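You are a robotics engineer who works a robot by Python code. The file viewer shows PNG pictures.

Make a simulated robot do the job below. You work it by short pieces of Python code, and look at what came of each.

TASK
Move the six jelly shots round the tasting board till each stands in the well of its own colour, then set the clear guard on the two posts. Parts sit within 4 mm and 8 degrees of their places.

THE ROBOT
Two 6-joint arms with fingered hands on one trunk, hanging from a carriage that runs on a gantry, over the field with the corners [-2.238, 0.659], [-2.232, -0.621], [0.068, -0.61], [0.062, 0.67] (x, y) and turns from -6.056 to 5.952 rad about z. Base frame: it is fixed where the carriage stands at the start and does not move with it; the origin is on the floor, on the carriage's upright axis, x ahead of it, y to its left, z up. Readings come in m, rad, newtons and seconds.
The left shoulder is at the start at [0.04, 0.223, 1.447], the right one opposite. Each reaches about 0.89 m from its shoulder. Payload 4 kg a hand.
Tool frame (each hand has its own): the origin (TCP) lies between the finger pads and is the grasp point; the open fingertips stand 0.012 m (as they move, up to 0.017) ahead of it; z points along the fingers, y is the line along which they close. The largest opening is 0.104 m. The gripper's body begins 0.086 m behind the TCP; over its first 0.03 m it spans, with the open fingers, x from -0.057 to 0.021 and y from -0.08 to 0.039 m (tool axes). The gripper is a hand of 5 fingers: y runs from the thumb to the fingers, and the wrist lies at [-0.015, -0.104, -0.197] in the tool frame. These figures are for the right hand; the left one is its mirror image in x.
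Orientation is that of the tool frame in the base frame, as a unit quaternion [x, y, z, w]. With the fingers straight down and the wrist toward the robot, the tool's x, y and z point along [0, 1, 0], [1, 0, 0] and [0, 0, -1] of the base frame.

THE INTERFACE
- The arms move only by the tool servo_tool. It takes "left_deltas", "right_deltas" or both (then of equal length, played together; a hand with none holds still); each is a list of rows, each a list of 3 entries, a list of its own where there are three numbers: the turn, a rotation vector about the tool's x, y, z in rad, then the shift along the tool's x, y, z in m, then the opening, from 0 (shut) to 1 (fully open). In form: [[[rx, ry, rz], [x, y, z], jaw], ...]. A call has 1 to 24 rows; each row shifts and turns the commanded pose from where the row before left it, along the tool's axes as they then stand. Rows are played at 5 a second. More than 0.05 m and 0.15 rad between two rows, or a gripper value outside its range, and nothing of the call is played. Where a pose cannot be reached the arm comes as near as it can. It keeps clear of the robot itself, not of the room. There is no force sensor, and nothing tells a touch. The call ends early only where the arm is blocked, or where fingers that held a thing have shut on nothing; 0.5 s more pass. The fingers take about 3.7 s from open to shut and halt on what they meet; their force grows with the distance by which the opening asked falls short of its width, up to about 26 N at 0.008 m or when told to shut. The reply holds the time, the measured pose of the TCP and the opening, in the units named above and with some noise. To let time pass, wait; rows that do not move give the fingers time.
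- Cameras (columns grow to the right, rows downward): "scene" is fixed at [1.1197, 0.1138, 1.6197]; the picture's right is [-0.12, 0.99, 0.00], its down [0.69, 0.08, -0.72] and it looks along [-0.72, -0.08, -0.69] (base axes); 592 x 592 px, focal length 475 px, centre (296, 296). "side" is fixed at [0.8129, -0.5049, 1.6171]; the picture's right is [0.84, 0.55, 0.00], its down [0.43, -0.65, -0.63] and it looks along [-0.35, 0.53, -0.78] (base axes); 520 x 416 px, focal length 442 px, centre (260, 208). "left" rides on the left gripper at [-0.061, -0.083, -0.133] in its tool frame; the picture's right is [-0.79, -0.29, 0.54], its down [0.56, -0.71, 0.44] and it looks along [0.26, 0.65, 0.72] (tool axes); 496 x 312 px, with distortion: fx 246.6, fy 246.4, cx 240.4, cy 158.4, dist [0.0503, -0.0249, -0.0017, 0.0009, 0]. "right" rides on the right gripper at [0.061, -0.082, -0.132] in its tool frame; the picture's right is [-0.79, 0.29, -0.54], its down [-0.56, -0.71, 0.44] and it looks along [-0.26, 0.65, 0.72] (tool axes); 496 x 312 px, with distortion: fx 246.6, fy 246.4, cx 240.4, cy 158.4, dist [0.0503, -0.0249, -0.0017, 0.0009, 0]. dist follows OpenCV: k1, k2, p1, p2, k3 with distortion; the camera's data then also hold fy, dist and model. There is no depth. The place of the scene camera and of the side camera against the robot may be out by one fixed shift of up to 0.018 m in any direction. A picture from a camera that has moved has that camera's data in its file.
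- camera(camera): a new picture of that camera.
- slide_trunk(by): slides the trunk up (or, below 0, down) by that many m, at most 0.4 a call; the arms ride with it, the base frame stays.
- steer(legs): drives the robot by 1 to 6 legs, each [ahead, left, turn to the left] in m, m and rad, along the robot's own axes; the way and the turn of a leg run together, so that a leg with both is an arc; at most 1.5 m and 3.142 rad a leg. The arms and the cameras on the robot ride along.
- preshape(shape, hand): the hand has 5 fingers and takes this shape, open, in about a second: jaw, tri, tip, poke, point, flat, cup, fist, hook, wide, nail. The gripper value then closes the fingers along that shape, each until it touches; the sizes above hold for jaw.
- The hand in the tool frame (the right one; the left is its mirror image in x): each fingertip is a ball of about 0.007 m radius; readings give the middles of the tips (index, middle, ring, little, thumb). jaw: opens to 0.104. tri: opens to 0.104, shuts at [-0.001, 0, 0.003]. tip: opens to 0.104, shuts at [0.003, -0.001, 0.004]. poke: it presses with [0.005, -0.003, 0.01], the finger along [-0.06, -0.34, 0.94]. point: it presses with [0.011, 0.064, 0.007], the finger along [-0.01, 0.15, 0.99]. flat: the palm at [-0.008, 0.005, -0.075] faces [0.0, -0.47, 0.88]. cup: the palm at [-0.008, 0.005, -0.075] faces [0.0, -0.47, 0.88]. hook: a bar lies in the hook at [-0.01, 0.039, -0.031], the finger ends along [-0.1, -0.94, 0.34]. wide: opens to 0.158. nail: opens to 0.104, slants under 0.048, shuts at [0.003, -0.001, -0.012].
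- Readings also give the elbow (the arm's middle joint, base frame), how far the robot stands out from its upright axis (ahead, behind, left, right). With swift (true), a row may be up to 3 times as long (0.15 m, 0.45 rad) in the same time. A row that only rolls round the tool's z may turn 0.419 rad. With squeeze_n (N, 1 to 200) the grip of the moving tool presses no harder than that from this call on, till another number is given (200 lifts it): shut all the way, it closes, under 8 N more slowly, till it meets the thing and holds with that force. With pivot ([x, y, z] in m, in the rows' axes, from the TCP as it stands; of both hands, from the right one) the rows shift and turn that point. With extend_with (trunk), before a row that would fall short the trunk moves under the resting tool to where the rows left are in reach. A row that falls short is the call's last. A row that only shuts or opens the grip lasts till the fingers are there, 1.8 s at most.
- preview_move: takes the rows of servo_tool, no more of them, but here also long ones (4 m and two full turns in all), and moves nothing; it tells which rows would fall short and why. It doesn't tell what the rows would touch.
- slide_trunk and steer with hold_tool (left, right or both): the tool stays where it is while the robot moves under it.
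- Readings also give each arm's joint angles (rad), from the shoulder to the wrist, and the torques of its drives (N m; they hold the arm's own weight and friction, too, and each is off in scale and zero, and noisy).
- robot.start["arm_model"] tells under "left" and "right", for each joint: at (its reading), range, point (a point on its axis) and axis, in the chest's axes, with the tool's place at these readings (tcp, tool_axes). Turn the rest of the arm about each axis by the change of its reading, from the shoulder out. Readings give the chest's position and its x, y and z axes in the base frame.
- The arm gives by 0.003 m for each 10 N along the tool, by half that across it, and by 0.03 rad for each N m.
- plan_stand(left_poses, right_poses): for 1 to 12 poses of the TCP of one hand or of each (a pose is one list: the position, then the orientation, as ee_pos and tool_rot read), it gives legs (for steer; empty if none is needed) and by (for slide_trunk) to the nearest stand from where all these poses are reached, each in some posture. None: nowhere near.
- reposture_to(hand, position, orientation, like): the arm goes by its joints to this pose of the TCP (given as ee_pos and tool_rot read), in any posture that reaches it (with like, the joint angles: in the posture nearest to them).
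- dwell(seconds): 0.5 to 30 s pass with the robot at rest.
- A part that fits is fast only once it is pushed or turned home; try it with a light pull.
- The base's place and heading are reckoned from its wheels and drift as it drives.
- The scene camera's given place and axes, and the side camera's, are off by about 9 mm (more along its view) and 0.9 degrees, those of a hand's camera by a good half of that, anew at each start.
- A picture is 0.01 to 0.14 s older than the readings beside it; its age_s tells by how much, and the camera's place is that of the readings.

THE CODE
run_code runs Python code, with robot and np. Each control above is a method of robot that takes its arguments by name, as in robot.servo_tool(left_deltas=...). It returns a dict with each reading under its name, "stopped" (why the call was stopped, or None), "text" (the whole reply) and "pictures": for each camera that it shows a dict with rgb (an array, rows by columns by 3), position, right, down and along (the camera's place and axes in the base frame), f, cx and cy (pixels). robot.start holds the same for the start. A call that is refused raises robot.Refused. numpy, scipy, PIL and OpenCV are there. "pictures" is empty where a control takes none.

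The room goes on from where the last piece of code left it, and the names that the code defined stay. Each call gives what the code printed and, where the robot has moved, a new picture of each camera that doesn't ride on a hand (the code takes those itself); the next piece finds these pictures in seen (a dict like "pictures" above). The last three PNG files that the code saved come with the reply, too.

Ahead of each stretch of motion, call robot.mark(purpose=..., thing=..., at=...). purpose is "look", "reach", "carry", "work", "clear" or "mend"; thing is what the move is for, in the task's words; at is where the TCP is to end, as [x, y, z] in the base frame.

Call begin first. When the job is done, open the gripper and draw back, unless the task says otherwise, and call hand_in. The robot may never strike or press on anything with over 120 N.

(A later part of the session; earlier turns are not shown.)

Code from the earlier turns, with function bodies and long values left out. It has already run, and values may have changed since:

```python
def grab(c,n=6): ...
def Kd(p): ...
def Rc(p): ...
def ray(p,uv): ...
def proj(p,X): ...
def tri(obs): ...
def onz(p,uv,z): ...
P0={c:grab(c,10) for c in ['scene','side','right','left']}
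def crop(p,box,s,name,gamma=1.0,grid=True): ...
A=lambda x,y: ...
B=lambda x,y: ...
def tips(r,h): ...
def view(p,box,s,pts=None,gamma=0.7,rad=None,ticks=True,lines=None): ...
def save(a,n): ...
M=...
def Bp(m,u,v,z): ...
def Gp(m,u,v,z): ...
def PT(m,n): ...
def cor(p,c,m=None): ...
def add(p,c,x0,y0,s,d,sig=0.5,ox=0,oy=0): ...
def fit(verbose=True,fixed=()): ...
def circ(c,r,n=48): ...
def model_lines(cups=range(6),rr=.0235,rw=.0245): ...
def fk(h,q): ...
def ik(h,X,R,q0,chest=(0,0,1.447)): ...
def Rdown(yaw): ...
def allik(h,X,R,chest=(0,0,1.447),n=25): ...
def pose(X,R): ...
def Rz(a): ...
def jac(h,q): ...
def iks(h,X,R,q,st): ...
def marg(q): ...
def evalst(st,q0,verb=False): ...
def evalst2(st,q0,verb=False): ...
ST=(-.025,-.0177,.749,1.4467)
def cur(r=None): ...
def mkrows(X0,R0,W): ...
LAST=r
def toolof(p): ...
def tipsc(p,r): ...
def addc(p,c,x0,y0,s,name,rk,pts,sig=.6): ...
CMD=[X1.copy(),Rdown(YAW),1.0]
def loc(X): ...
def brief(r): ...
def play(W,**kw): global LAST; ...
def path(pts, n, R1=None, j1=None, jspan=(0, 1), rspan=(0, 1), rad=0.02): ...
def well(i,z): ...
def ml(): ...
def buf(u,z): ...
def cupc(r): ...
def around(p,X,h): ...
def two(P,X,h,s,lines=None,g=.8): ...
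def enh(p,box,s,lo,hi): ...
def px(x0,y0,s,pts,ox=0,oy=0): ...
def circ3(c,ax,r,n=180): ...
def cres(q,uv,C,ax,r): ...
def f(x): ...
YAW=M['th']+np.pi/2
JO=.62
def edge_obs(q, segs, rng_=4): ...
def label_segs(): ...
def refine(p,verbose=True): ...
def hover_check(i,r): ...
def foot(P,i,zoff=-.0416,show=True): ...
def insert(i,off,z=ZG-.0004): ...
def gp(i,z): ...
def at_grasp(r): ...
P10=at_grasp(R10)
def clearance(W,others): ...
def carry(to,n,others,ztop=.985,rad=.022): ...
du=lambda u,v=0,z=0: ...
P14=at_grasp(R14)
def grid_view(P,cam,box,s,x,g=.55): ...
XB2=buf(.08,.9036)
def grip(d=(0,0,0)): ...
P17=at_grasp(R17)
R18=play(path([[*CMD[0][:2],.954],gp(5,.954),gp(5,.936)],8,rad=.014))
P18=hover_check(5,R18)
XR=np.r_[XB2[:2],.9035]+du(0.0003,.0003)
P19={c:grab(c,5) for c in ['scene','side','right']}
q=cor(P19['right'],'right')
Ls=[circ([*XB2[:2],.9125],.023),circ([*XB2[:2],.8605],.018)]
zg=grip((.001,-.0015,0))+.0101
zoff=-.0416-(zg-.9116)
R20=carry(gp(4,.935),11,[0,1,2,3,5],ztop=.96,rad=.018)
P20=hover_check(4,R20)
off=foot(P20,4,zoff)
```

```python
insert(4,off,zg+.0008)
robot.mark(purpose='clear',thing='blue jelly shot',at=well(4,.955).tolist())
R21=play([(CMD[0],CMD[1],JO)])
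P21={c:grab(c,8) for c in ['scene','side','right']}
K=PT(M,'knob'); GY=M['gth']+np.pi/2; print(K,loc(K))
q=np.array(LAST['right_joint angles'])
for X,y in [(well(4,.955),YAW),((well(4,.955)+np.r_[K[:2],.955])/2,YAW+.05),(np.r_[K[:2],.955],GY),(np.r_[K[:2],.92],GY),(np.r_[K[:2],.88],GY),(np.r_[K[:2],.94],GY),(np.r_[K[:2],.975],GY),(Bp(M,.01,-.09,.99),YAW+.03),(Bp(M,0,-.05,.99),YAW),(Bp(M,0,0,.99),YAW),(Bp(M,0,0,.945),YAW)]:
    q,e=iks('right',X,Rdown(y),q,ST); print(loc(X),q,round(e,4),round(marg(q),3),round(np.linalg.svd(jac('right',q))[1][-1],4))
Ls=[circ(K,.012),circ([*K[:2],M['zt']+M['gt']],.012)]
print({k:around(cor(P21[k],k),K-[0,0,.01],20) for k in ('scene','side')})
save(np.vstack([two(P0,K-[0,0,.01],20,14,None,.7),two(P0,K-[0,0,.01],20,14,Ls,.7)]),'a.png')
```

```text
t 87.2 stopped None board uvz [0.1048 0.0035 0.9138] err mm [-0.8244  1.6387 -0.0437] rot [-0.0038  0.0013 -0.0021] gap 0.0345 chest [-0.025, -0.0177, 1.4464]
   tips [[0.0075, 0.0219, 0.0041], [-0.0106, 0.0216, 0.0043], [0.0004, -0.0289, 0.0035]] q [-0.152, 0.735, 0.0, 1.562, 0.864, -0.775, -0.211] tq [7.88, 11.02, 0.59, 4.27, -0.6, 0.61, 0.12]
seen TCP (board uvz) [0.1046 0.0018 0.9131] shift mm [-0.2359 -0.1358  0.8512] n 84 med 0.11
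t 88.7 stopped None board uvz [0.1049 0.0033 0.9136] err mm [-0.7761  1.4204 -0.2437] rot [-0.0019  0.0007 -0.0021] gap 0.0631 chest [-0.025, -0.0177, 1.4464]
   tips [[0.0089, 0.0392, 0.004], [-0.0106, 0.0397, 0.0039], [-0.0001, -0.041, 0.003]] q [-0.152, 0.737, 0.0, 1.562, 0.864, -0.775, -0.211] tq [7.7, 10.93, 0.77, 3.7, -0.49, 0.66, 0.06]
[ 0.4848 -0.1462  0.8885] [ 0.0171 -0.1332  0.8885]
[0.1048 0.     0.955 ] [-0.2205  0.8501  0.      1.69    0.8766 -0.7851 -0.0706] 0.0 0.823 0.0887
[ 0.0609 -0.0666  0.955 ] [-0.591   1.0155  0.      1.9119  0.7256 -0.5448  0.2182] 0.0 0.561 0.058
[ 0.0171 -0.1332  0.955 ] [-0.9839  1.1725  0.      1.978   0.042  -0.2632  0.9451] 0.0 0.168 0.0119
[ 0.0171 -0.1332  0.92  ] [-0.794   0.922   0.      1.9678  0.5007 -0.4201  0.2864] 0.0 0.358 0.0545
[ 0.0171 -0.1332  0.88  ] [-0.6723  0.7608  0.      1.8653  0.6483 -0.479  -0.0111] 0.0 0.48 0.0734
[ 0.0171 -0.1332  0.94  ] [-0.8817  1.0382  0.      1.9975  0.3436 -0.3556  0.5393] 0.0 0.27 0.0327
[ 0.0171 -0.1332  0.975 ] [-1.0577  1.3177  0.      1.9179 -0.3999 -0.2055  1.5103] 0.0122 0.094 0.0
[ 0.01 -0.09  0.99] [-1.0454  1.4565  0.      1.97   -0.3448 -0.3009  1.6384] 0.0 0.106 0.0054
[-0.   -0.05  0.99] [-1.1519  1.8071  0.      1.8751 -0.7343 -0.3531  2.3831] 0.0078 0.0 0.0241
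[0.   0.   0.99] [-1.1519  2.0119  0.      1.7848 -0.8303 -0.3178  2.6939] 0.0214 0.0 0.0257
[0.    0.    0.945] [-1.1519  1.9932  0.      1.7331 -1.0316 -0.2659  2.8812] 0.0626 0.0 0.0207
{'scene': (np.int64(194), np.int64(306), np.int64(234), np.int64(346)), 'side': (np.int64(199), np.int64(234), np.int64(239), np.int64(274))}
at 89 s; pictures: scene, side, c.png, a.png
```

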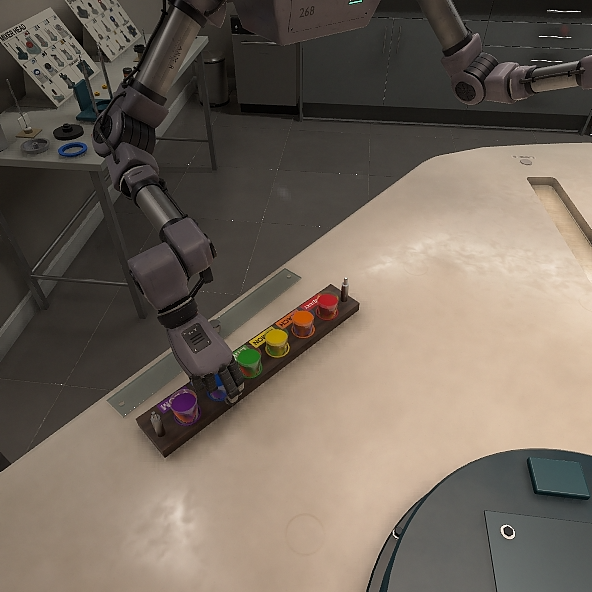

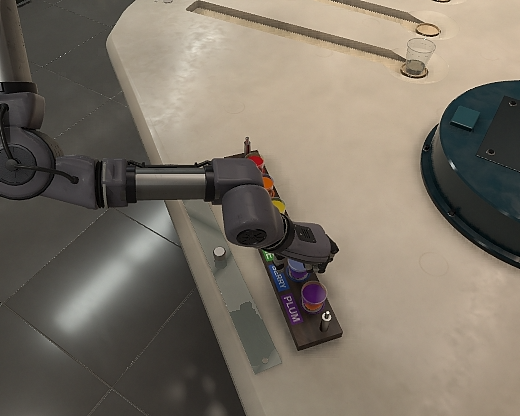

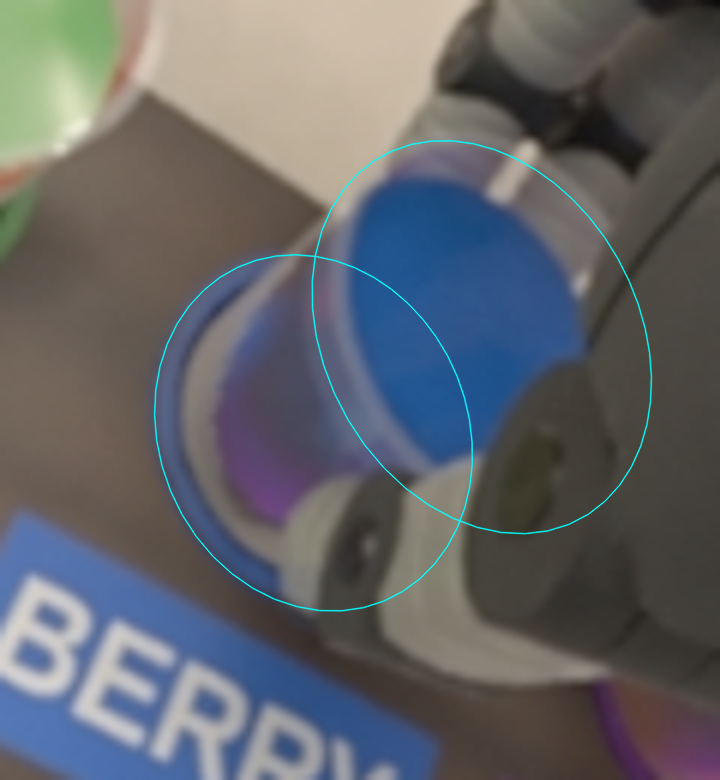

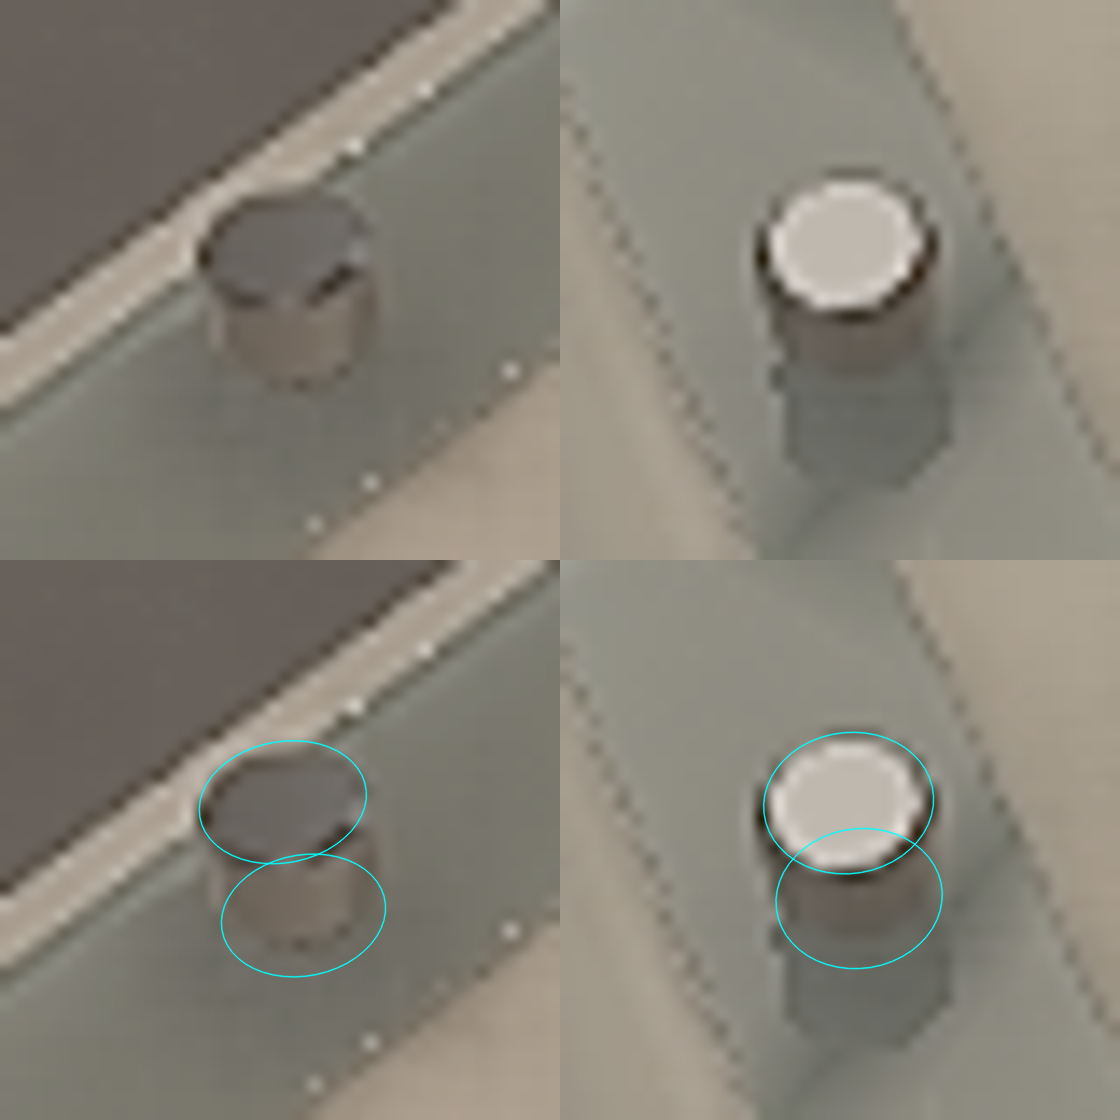

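```python
for dz in (0,.05,.08):
 for dy in (-.45,-.3,-.15,0,.15):
    q=np.array(LAST['right_joint angles']); st=(*ST[:3],ST[3]+dz); E=[]
    for X,y in [(well(4,.955),YAW),(Bp(M,.04,-.1,.95),GY+dy),(np.r_[K[:2],.92],GY+dy),(np.r_[K[:2],.88],GY+dy),(np.r_[K[:2],.92],GY+dy),(Bp(M,.013,-.11,.955),YAW+.04+dy),(Bp(M,.01,-.075,.978),YAW+dy),(Bp(M,0,-.03,.985),YAW+dy),(Bp(M,0,0,.98),YAW+dy),(Bp(M,0,0,.945),YAW+dy),(Bp(M,0,0,1.05),YAW+dy)]:
        q,e=iks('right',X,Rdown(y),q,st); E.append((e,marg(q),np.linalg.svd(jac('right',q))[1][-1]))
    E=np.array(E); print(dz,dy,E[:,0].max().round(4),E[:,1].min().round(2),E[:,2].round(3))
```

```text
0 -0.45 0.0 0.33 [0.089 0.061 0.074 0.096 0.074 0.064 0.07  0.089 0.104 0.121 0.07 ]
0 -0.3 0.0 0.33 [0.089 0.052 0.066 0.09  0.066 0.054 0.061 0.084 0.1   0.117 0.064]
0 -0.15 0.0 0.34 [0.089 0.045 0.059 0.082 0.059 0.045 0.053 0.08  0.097 0.114 0.058]
0 0 0.0 0.34 [0.089 0.04  0.054 0.073 0.054 0.038 0.046 0.077 0.094 0.11  0.053]
0 0.15 0.0 0.32 [0.089 0.037 0.051 0.066 0.051 0.033 0.04  0.074 0.092 0.107 0.049]
0.05 -0.45 0.0 0.46 [0.088 0.099 0.097 0.089 0.097 0.102 0.105 0.117 0.126 0.129 0.094]
0.05 -0.3 0.0 0.45 [0.088 0.09  0.091 0.084 0.091 0.096 0.1   0.114 0.123 0.127 0.09 ]
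0.05 -0.15 0.0 0.46 [0.088 0.082 0.082 0.077 0.082 0.09  0.096 0.11  0.119 0.121 0.086]
0.05 0 0.0 0.47 [0.088 0.074 0.074 0.07  0.074 0.083 0.092 0.107 0.115 0.114 0.083]
0.05 0.15 0.0 0.49 [0.088 0.068 0.067 0.066 0.067 0.075 0.088 0.103 0.11  0.108 0.081]
0.08 -0.45 0.0 0.54 [0.083 0.101 0.092 0.078 0.092 0.11  0.125 0.128 0.13  0.123 0.109]
0.08 -0.3 0.0 0.54 [0.083 0.092 0.086 0.075 0.086 0.104 0.121 0.125 0.127 0.12  0.105]
0.08 -0.15 0.0 0.54 [0.083 0.083 0.079 0.07  0.079 0.095 0.111 0.119 0.122 0.115 0.102]
0.08 0 0.0 0.55 [0.083 0.075 0.071 0.065 0.071 0.085 0.101 0.112 0.115 0.108 0.099]
0.08 0.15 0.0 0.56 [0.083 0.07  0.067 0.064 0.067 0.077 0.091 0.104 0.109 0.103 0.097]
at 89 s; pictures: none, as the robot has not moved
```

```python
r=robot.slide_trunk(by=.045); LAST=r; CMD[0]=CMD[0]+[0,0,r['chest position'][2]-1.4464]; brief(r); ST=(*ST[:3],r['chest position'][2])
assert r['stopped'] is None and np.linalg.norm(cur()[0]-CMD[0])<.004
RK=Rdown(GY); XK=np.r_[K[:2],.883]+RK@[.0012,.0005,0]
robot.mark(purpose='reach',thing='clear guard',at=XK.tolist())
R22=play(path([[*XK[:2],.945],XK],11,RK,.46,(.1,.7),(0,.7),rad=.03))
P22={c:grab(c,8) for c in ['scene','side','right']}; q,dx=refine(P22['right']); print('knob',loc(K))
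def glines(): return [circ(K,.012),circ([*K[:2],M['zt']+M['gt']],.012)]+[[Gp(M,u,s*M['gw'],M['zt']+M['gt']) for u in np.linspace(-.12,.24,30)] for s in (-1,1)]
save(view(q,(0,0,400,312),3,None,0.7,lines=glines()+ml()),'a.png')
save(np.vstack([two(P22,K,30,9,None,.6),two(P22,K,30,9,glines(),.6)]),'b.png')
save(view(q,(150,140,300,290),7,None,0.7),'c.png')
```

```text
t 89.9 stopped None board uvz [0.1054 0.0012 0.9583] err mm [-0.2162 -0.7001 -1.0437] rot [ 0.0019 -0.0007  0.0023] gap 0.0632 chest [-0.0254, -0.0178, 1.4919]
   tips [[0.0089, 0.0392, 0.004], [-0.0106, 0.0397, 0.0039], [-0.0001, -0.041, 0.003]] q [-0.152, 0.735, 0.0, 1.56, 0.864, -0.773, -0.211] tq [7.26, 11.41, 1.06, 4.0, -0.56, 0.55, 0.12]
t 92.3 stopped None board uvz [ 0.0154 -0.1326  0.8813] err mm [-0.398   0.1643 -1.7   ] rot [-0.0044 -0.0007  0.0043] gap 0.0481 chest [-0.0254, -0.0177, 1.4919]
   tips [[0.0082, 0.0308, 0.0046], [-0.0107, 0.0314, 0.0033], [0.0003, -0.0325, 0.0031]] q [-0.571, 0.635, 0.0, 1.73, 0.737, -0.49, -0.234] tq [-1.13, 8.37, 1.15, 4.35, -0.54, 0.54, 0.13]
seen TCP (board uvz) [ 0.015  -0.1323  0.8828] shift mm [-0.62   -0.3695  1.0983] n 61 med 0.13
knob [ 0.0171 -0.1332  0.8885]
at 92 s; pictures: scene, side, a.png, b.png, c.png
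```

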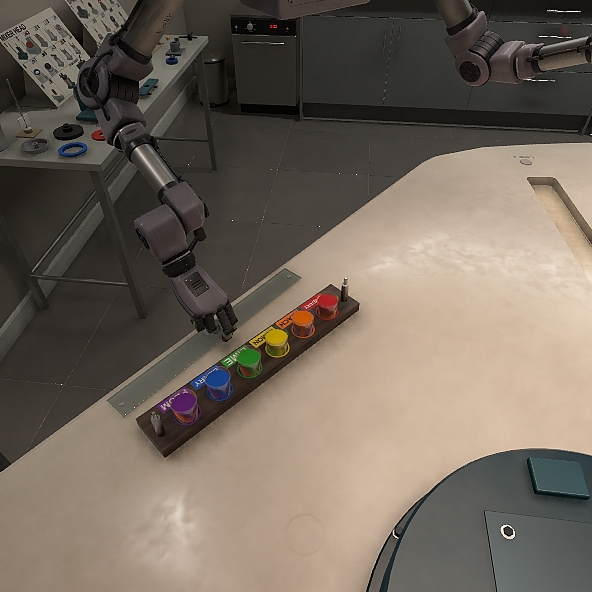

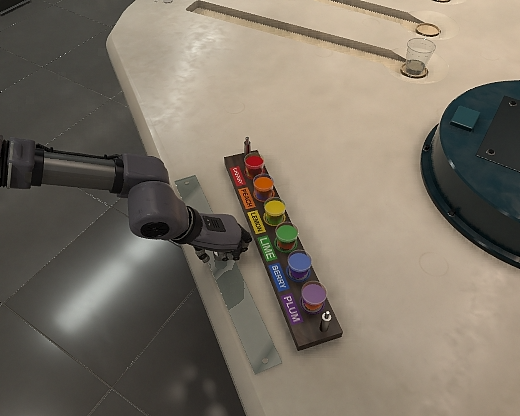

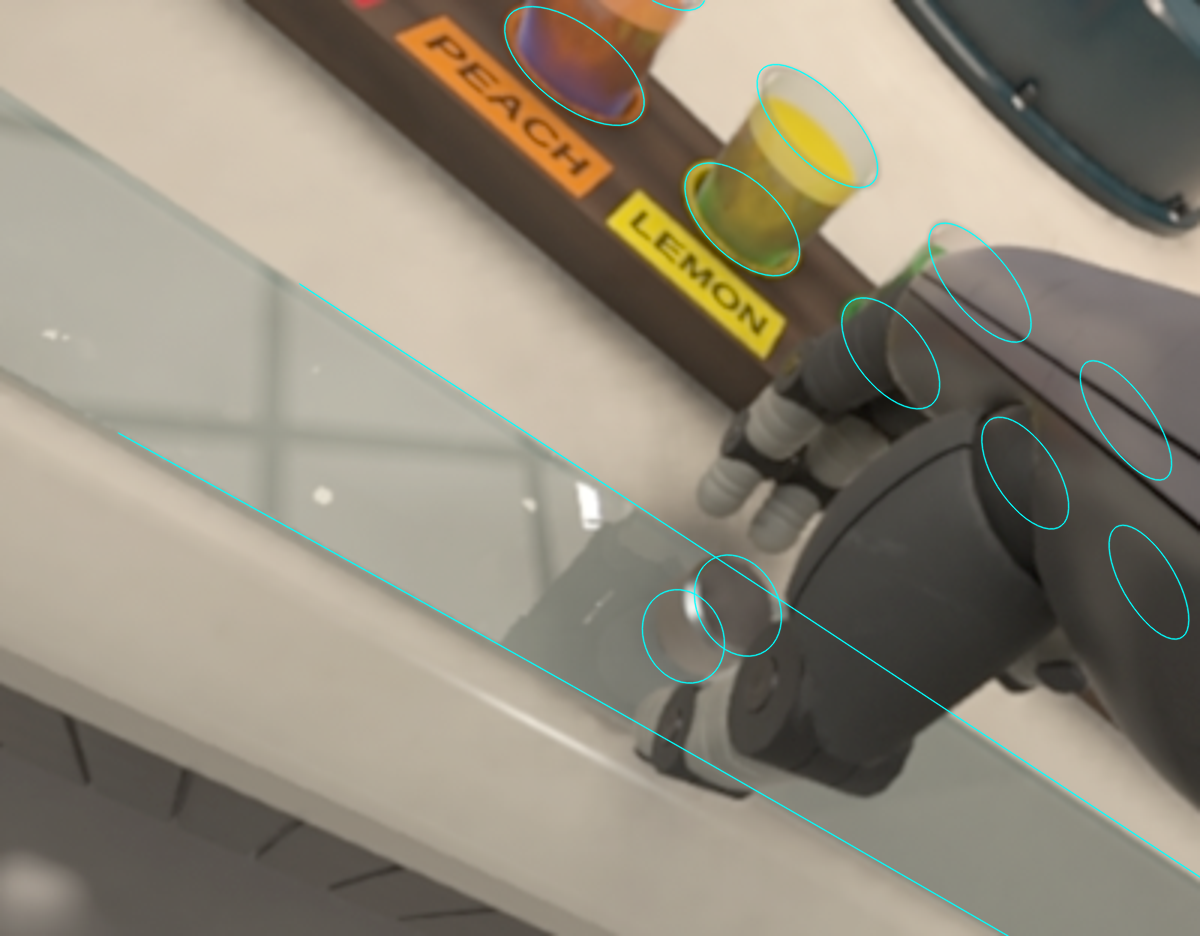

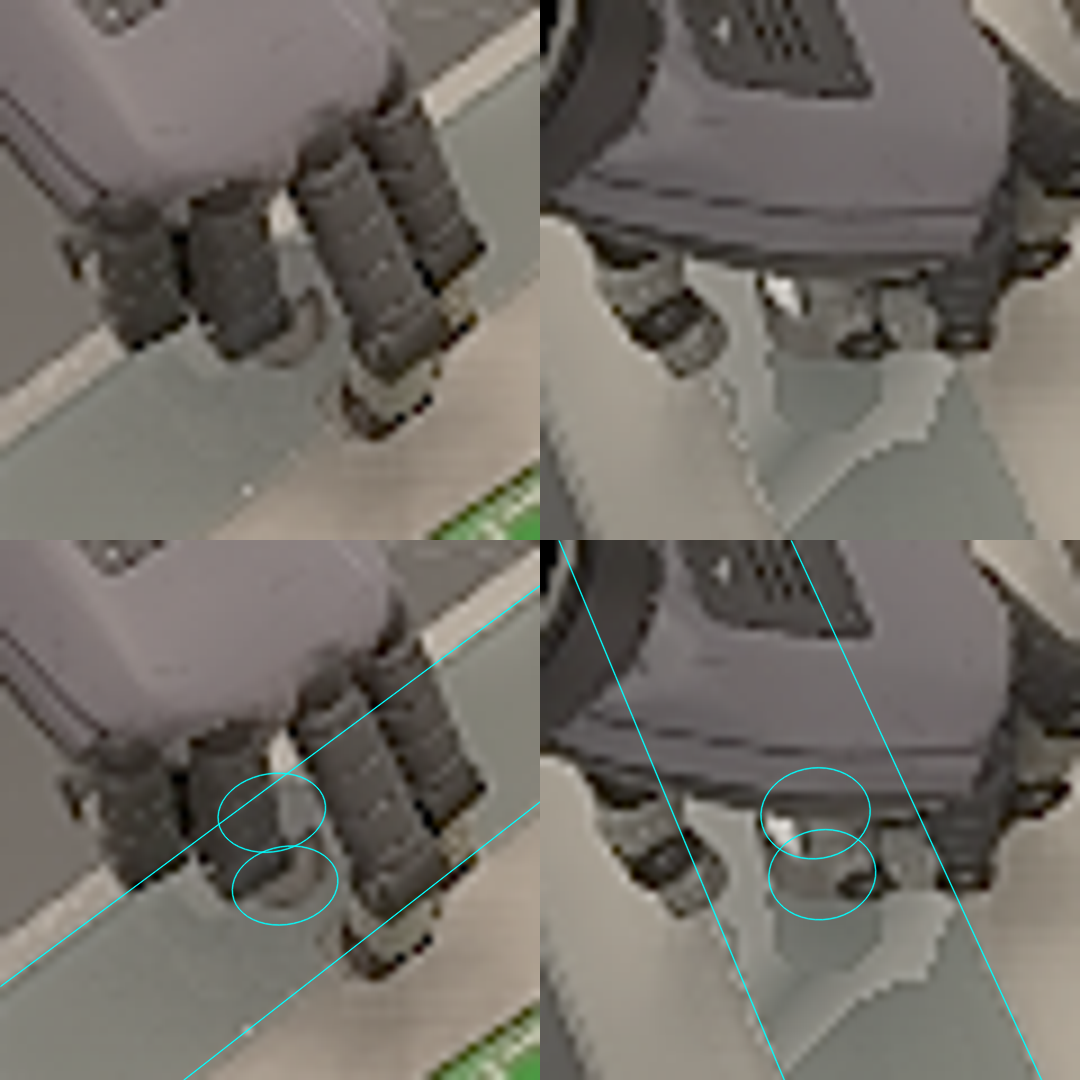

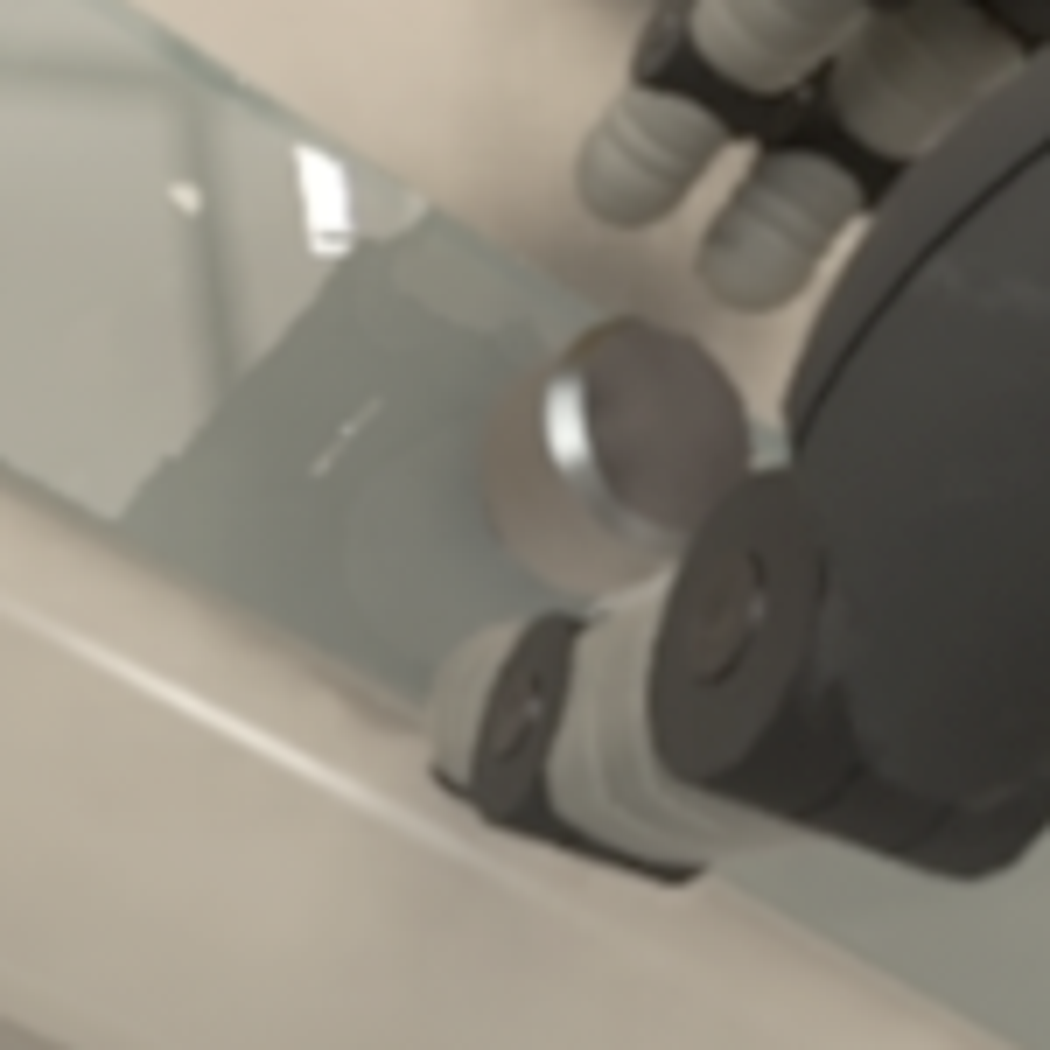

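```python
R23=play([(CMD[0],CMD[1],0.)],squeeze_n=15)
P23={c:grab(c,8) for c in ['scene','side','right']}; q,dx=refine(P23['right']); print(cupc(R23))
def goutline(): return [[PT(M,f'g_{i%4}') for i in range(5)],circ(PT(M,'h_0'),.006),circ(PT(M,'h_1'),.006)]
save(view(q,(0,0,400,312),3,None,0.7,lines=glines()),'a.png')
save(np.vstack([two(P23,PT(M,'h_0'),25,10,goutline(),.8),two(P23,PT(M,'h_1'),25,10,goutline(),.8)]),'b.png')
```

```text
t 94.6 stopped None board uvz [ 0.0153 -0.1327  0.8815] err mm [-0.4757  0.1014 -1.5   ] rot [-0.0031 -0.0032  0.0043] gap 0.015 chest [-0.0254, -0.0177, 1.4919]
   tips [[0.0064, 0.0123, 0.0039], [-0.0097, 0.0111, 0.004], [0.0002, -0.0209, 0.0031]] q [-0.571, 0.635, 0.0, 1.731, 0.735, -0.492, -0.23] tq [-0.59, 8.09, 0.7, 4.11, -0.53, 0.65, 0.1]
seen TCP (board uvz) [ 0.0154 -0.1326  0.8824] shift mm [-0.1468 -0.5798  0.4469] n 66 med 0.13
(array([-0.0005, -0.0036]), np.float64(0.01732617150476821))
at 95 s; pictures: scene, side, a.png, b.png
```

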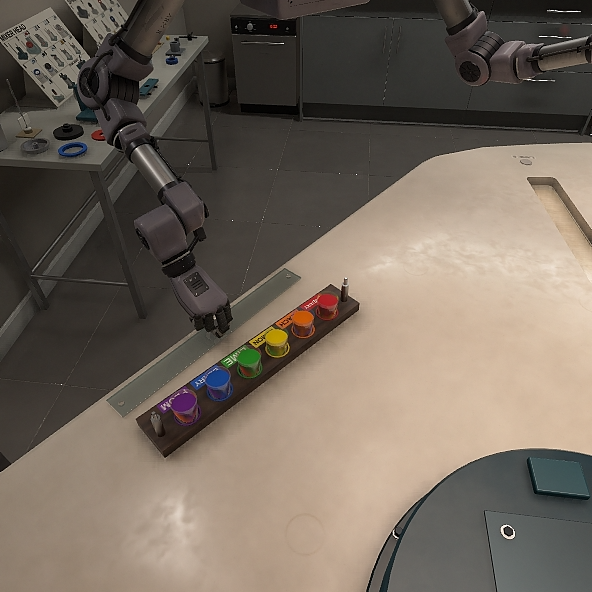

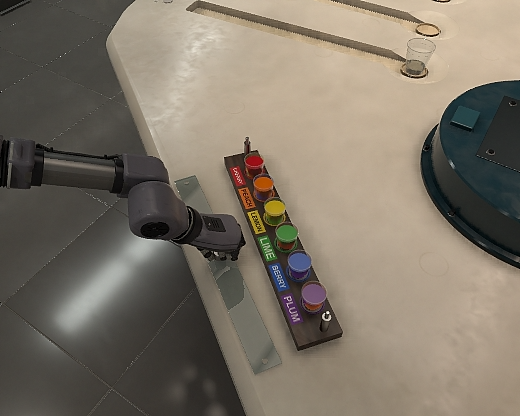

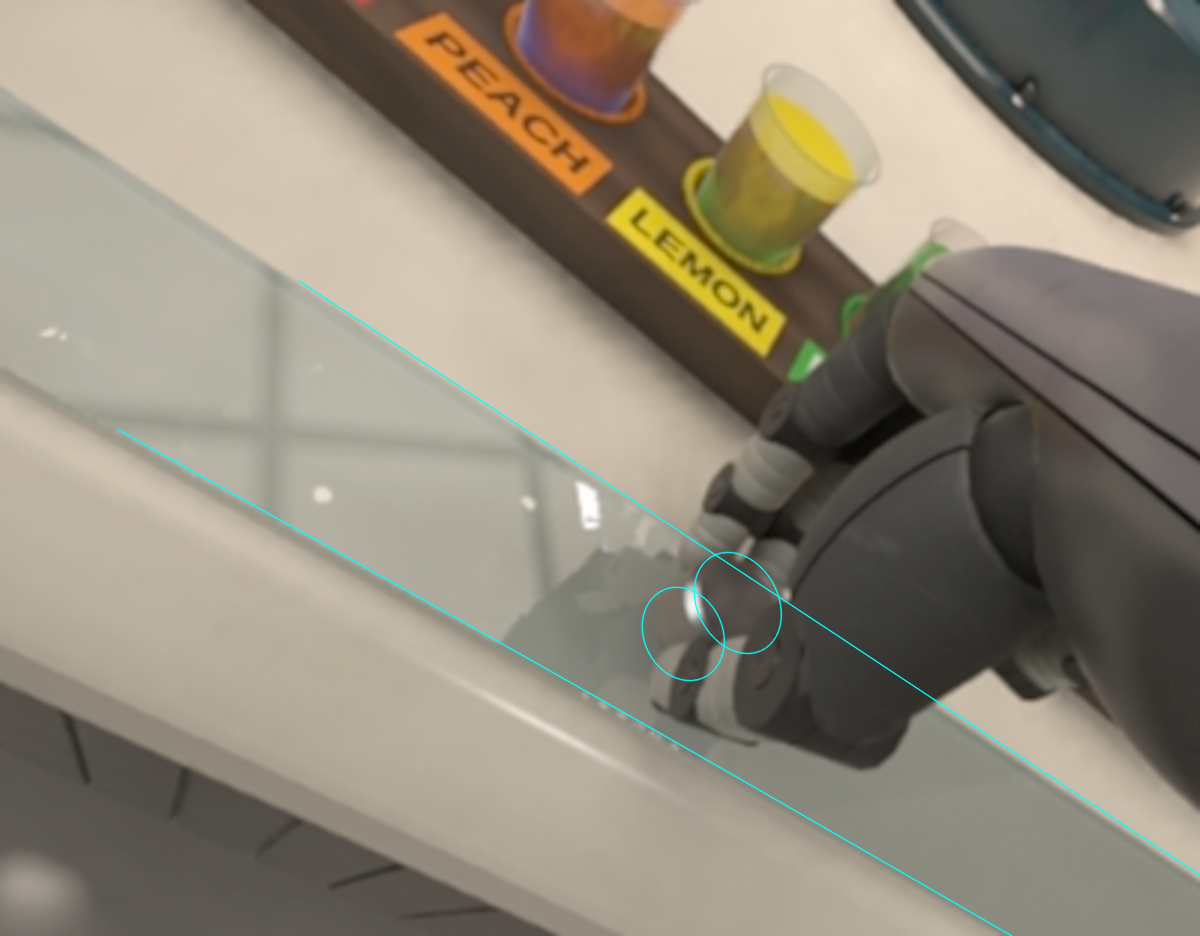

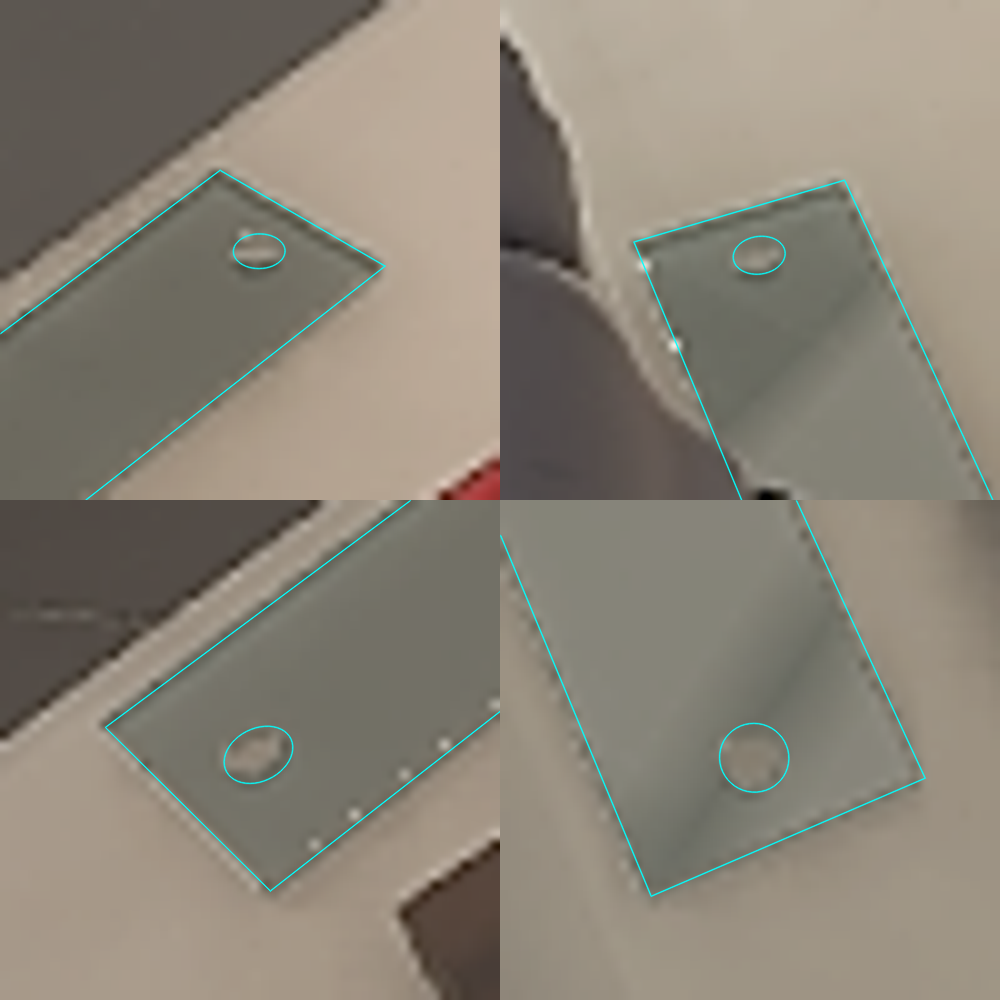

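```python
robot.mark(purpose='carry',thing='clear guard',at=Bp(M,0,0,.95).tolist())
RP=Rz(M['th']-M['gth'])@CMD[1]
R24=play(path([CMD[0]+[0,0,.04],Bp(M,.011,-.112,.96)],9,RP,rspan=(.15,1)))
P24={c:grab(c,10) for c in ['scene','side','right']}; q,dx=refine(P24['right']); print(cupc(R24))
def seen_tool(p): q,dx=refine(p,False); X,R=toolof(p); return X+dx,R,q
Xa,Ra,_=seen_tool(P23['right']); Xb,Rb,qb=seen_tool(P24['right'])
G0=(Gp(M,0,0,M['zt']+.002),Rz(M['gth']))
Gt=(Ra.T@(G0[0]-Xa),Ra.T@G0[1]); G=(Xb+Rb@Gt[0],Rb@Gt[1])
def gl(G,hand=False):
    C,R=G; f=lambda u,v,z=0: C+R@np.array([u,v,z])
    if hand: return [[f(u,s*M['gw']) for u in np.linspace(-.14,.24,30)] for s in (-1,1)]
    return [[f(a*M['gL'],b*M['gw']) for a,b in [(-1,-1),(-1,1),(1,1),(1,-1),(-1,-1)]]]+[circ3(f(s*M['a'],0),R[:,2],.006) for s in (-1,1)]
def gshow(P,G,q,h=30,s=9):
    save(view(q,(0,0,440,312),3,None,0.7,lines=gl(G,True)),'a.png')
    E=[G[0]+G[1]@[s_*M['a'],0,0] for s_ in (-1,1)]
    print([[tuple(map(int,around(cor(P[k],k),e,h)[:2])) for k in ('scene','side')] for e in E])
    save(np.vstack([two(P,e,h,s,gl(G),.7) for e in E]),'b.png'); save(np.vstack([two(P,e,h,s,None,.7) for e in E]),'c.png')
gshow(P24,G,qb)
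```

```text
t 96.9 stopped None board uvz [ 0.009  -0.1109  0.9592] err mm [-2.0417  1.1447 -0.8   ] rot [-0.0013 -0.0038 -0.0066] gap 0.0147 chest [-0.0255, -0.0177, 1.4919]
   tips [[0.0064, 0.0123, 0.0039], [-0.0097, 0.0111, 0.004], [0.0002, -0.0209, 0.0031]] q [-0.674, 0.784, 0.0, 1.962, 0.464, -0.562, 0.262] tq [0.53, 8.98, 1.12, 4.77, -0.7, 0.73, 0.14]
seen TCP (board uvz) [ 0.0096 -0.1115  0.9589] shift mm [ 0.0951 -0.1964  0.3453] n 81 med 0.06
(array([-0.0005, -0.0036]), np.float64(0.01732617150476821))
[[(272, 227), (169, 123)], [(83, 347), (237, 309)]]
at 97 s; pictures: scene, side, a.png, b.png, c.png
```

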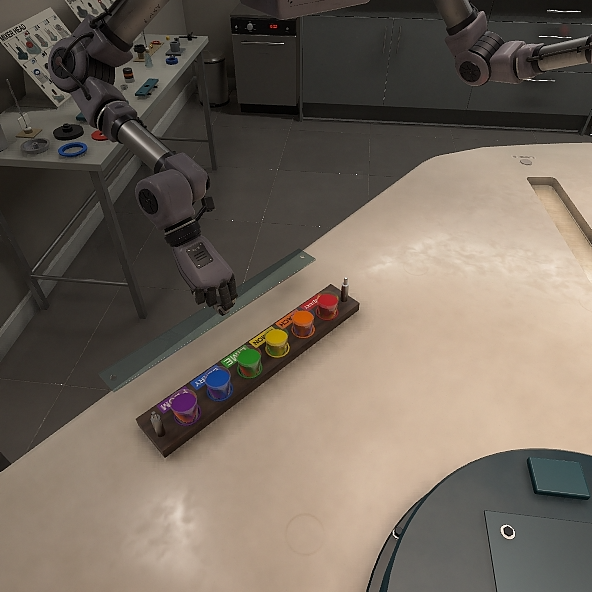

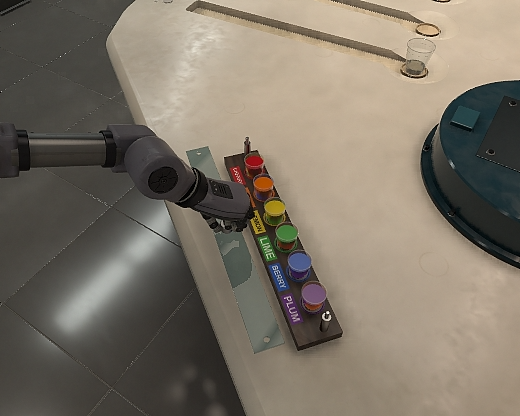

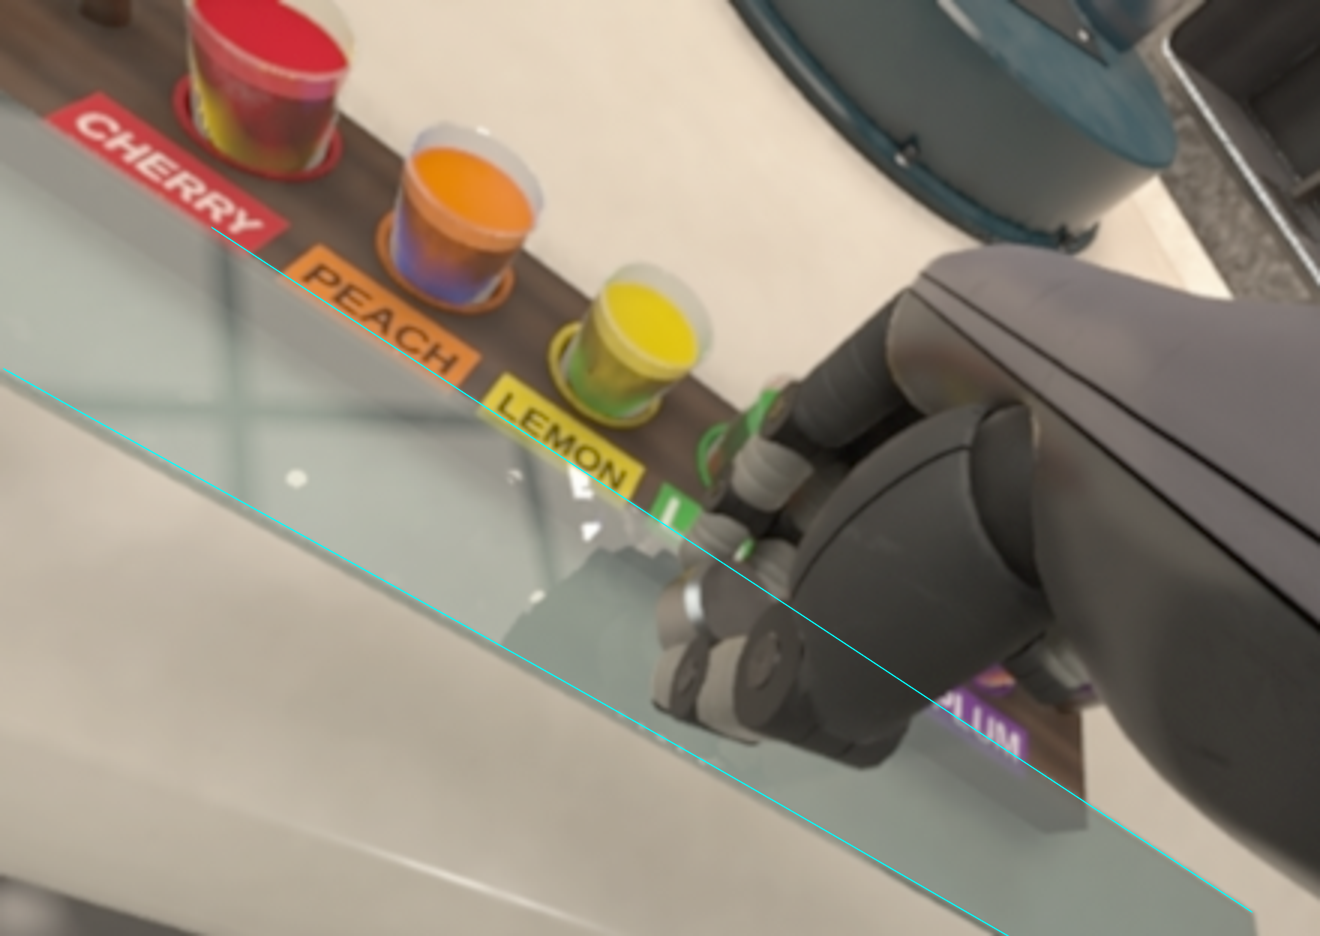

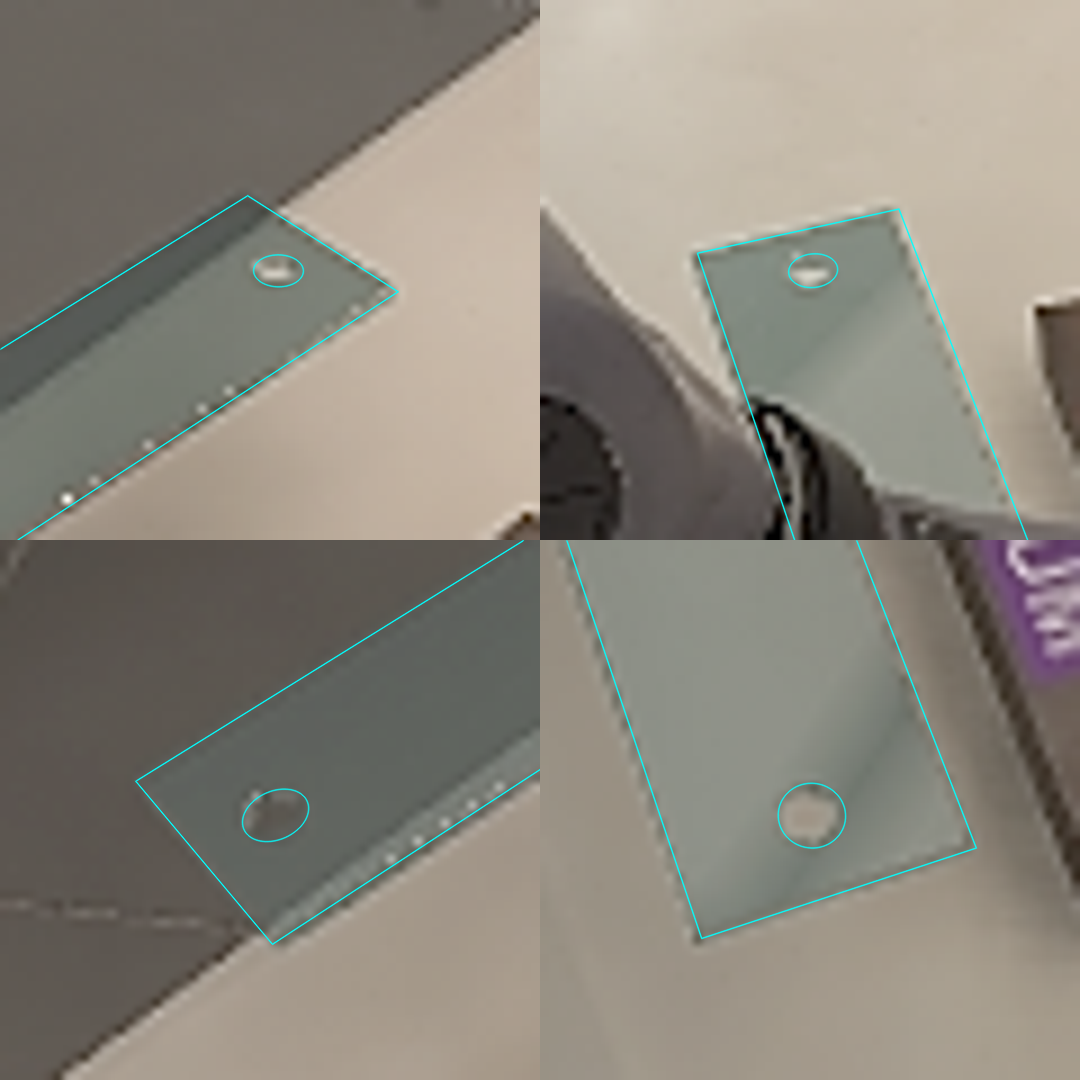

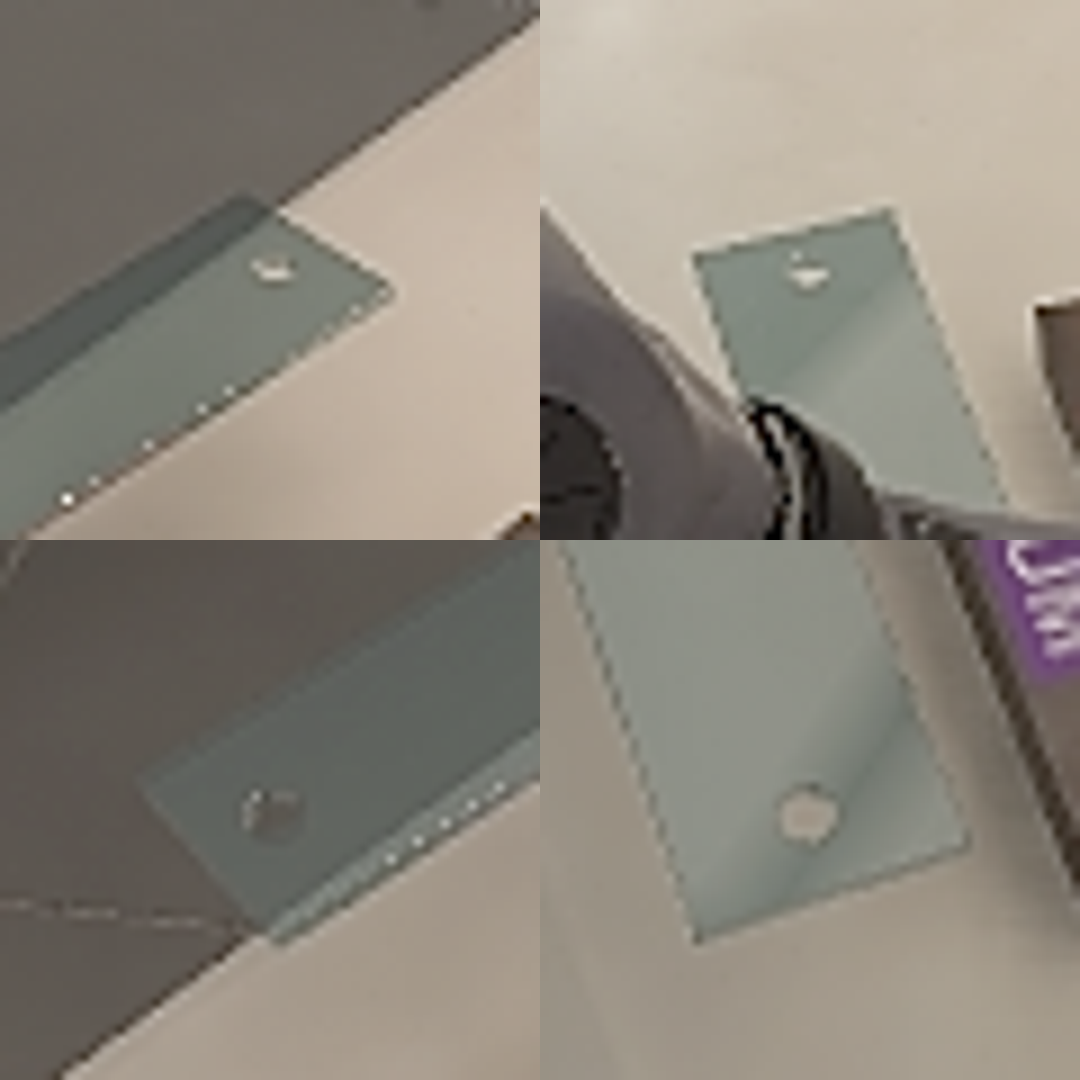

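```python
def plines(i): return [circ(PT(M,f'pin_{i}'),.003),circ(PT(M,f'sh_{i}'),.008),circ(PT(M,f'sh_{i}'),.004),circ(PT(M,f'pb_{i}'),.008)]
def pv(P,i,h,s,lines=True):
    q,dx=refine(P['right'],False); b=around(q,PT(M,f'sh_{i}')-[0,0,.008],h); print(tuple(map(int,b))); return view(q,b,s,None,.8,lines=plines(i) if lines else None)
save(np.vstack([np.hstack([pv(P14,0,50,5),pv(P10,0,50,5)]),np.hstack([pv(P17,1,50,5),pv(P20,1,50,5)])]),'a.png')
save(np.vstack([two(P24,PT(M,f'sh_{i}'),14,20,plines(i),.7) for i in (0,1)]),'b.png')
```

```text
(19, 37, 119, 137)
(128, 104, 228, 204)
(315, 229, 415, 329)
(293, 229, 393, 329)
at 97 s; pictures: a.png, b.png
```

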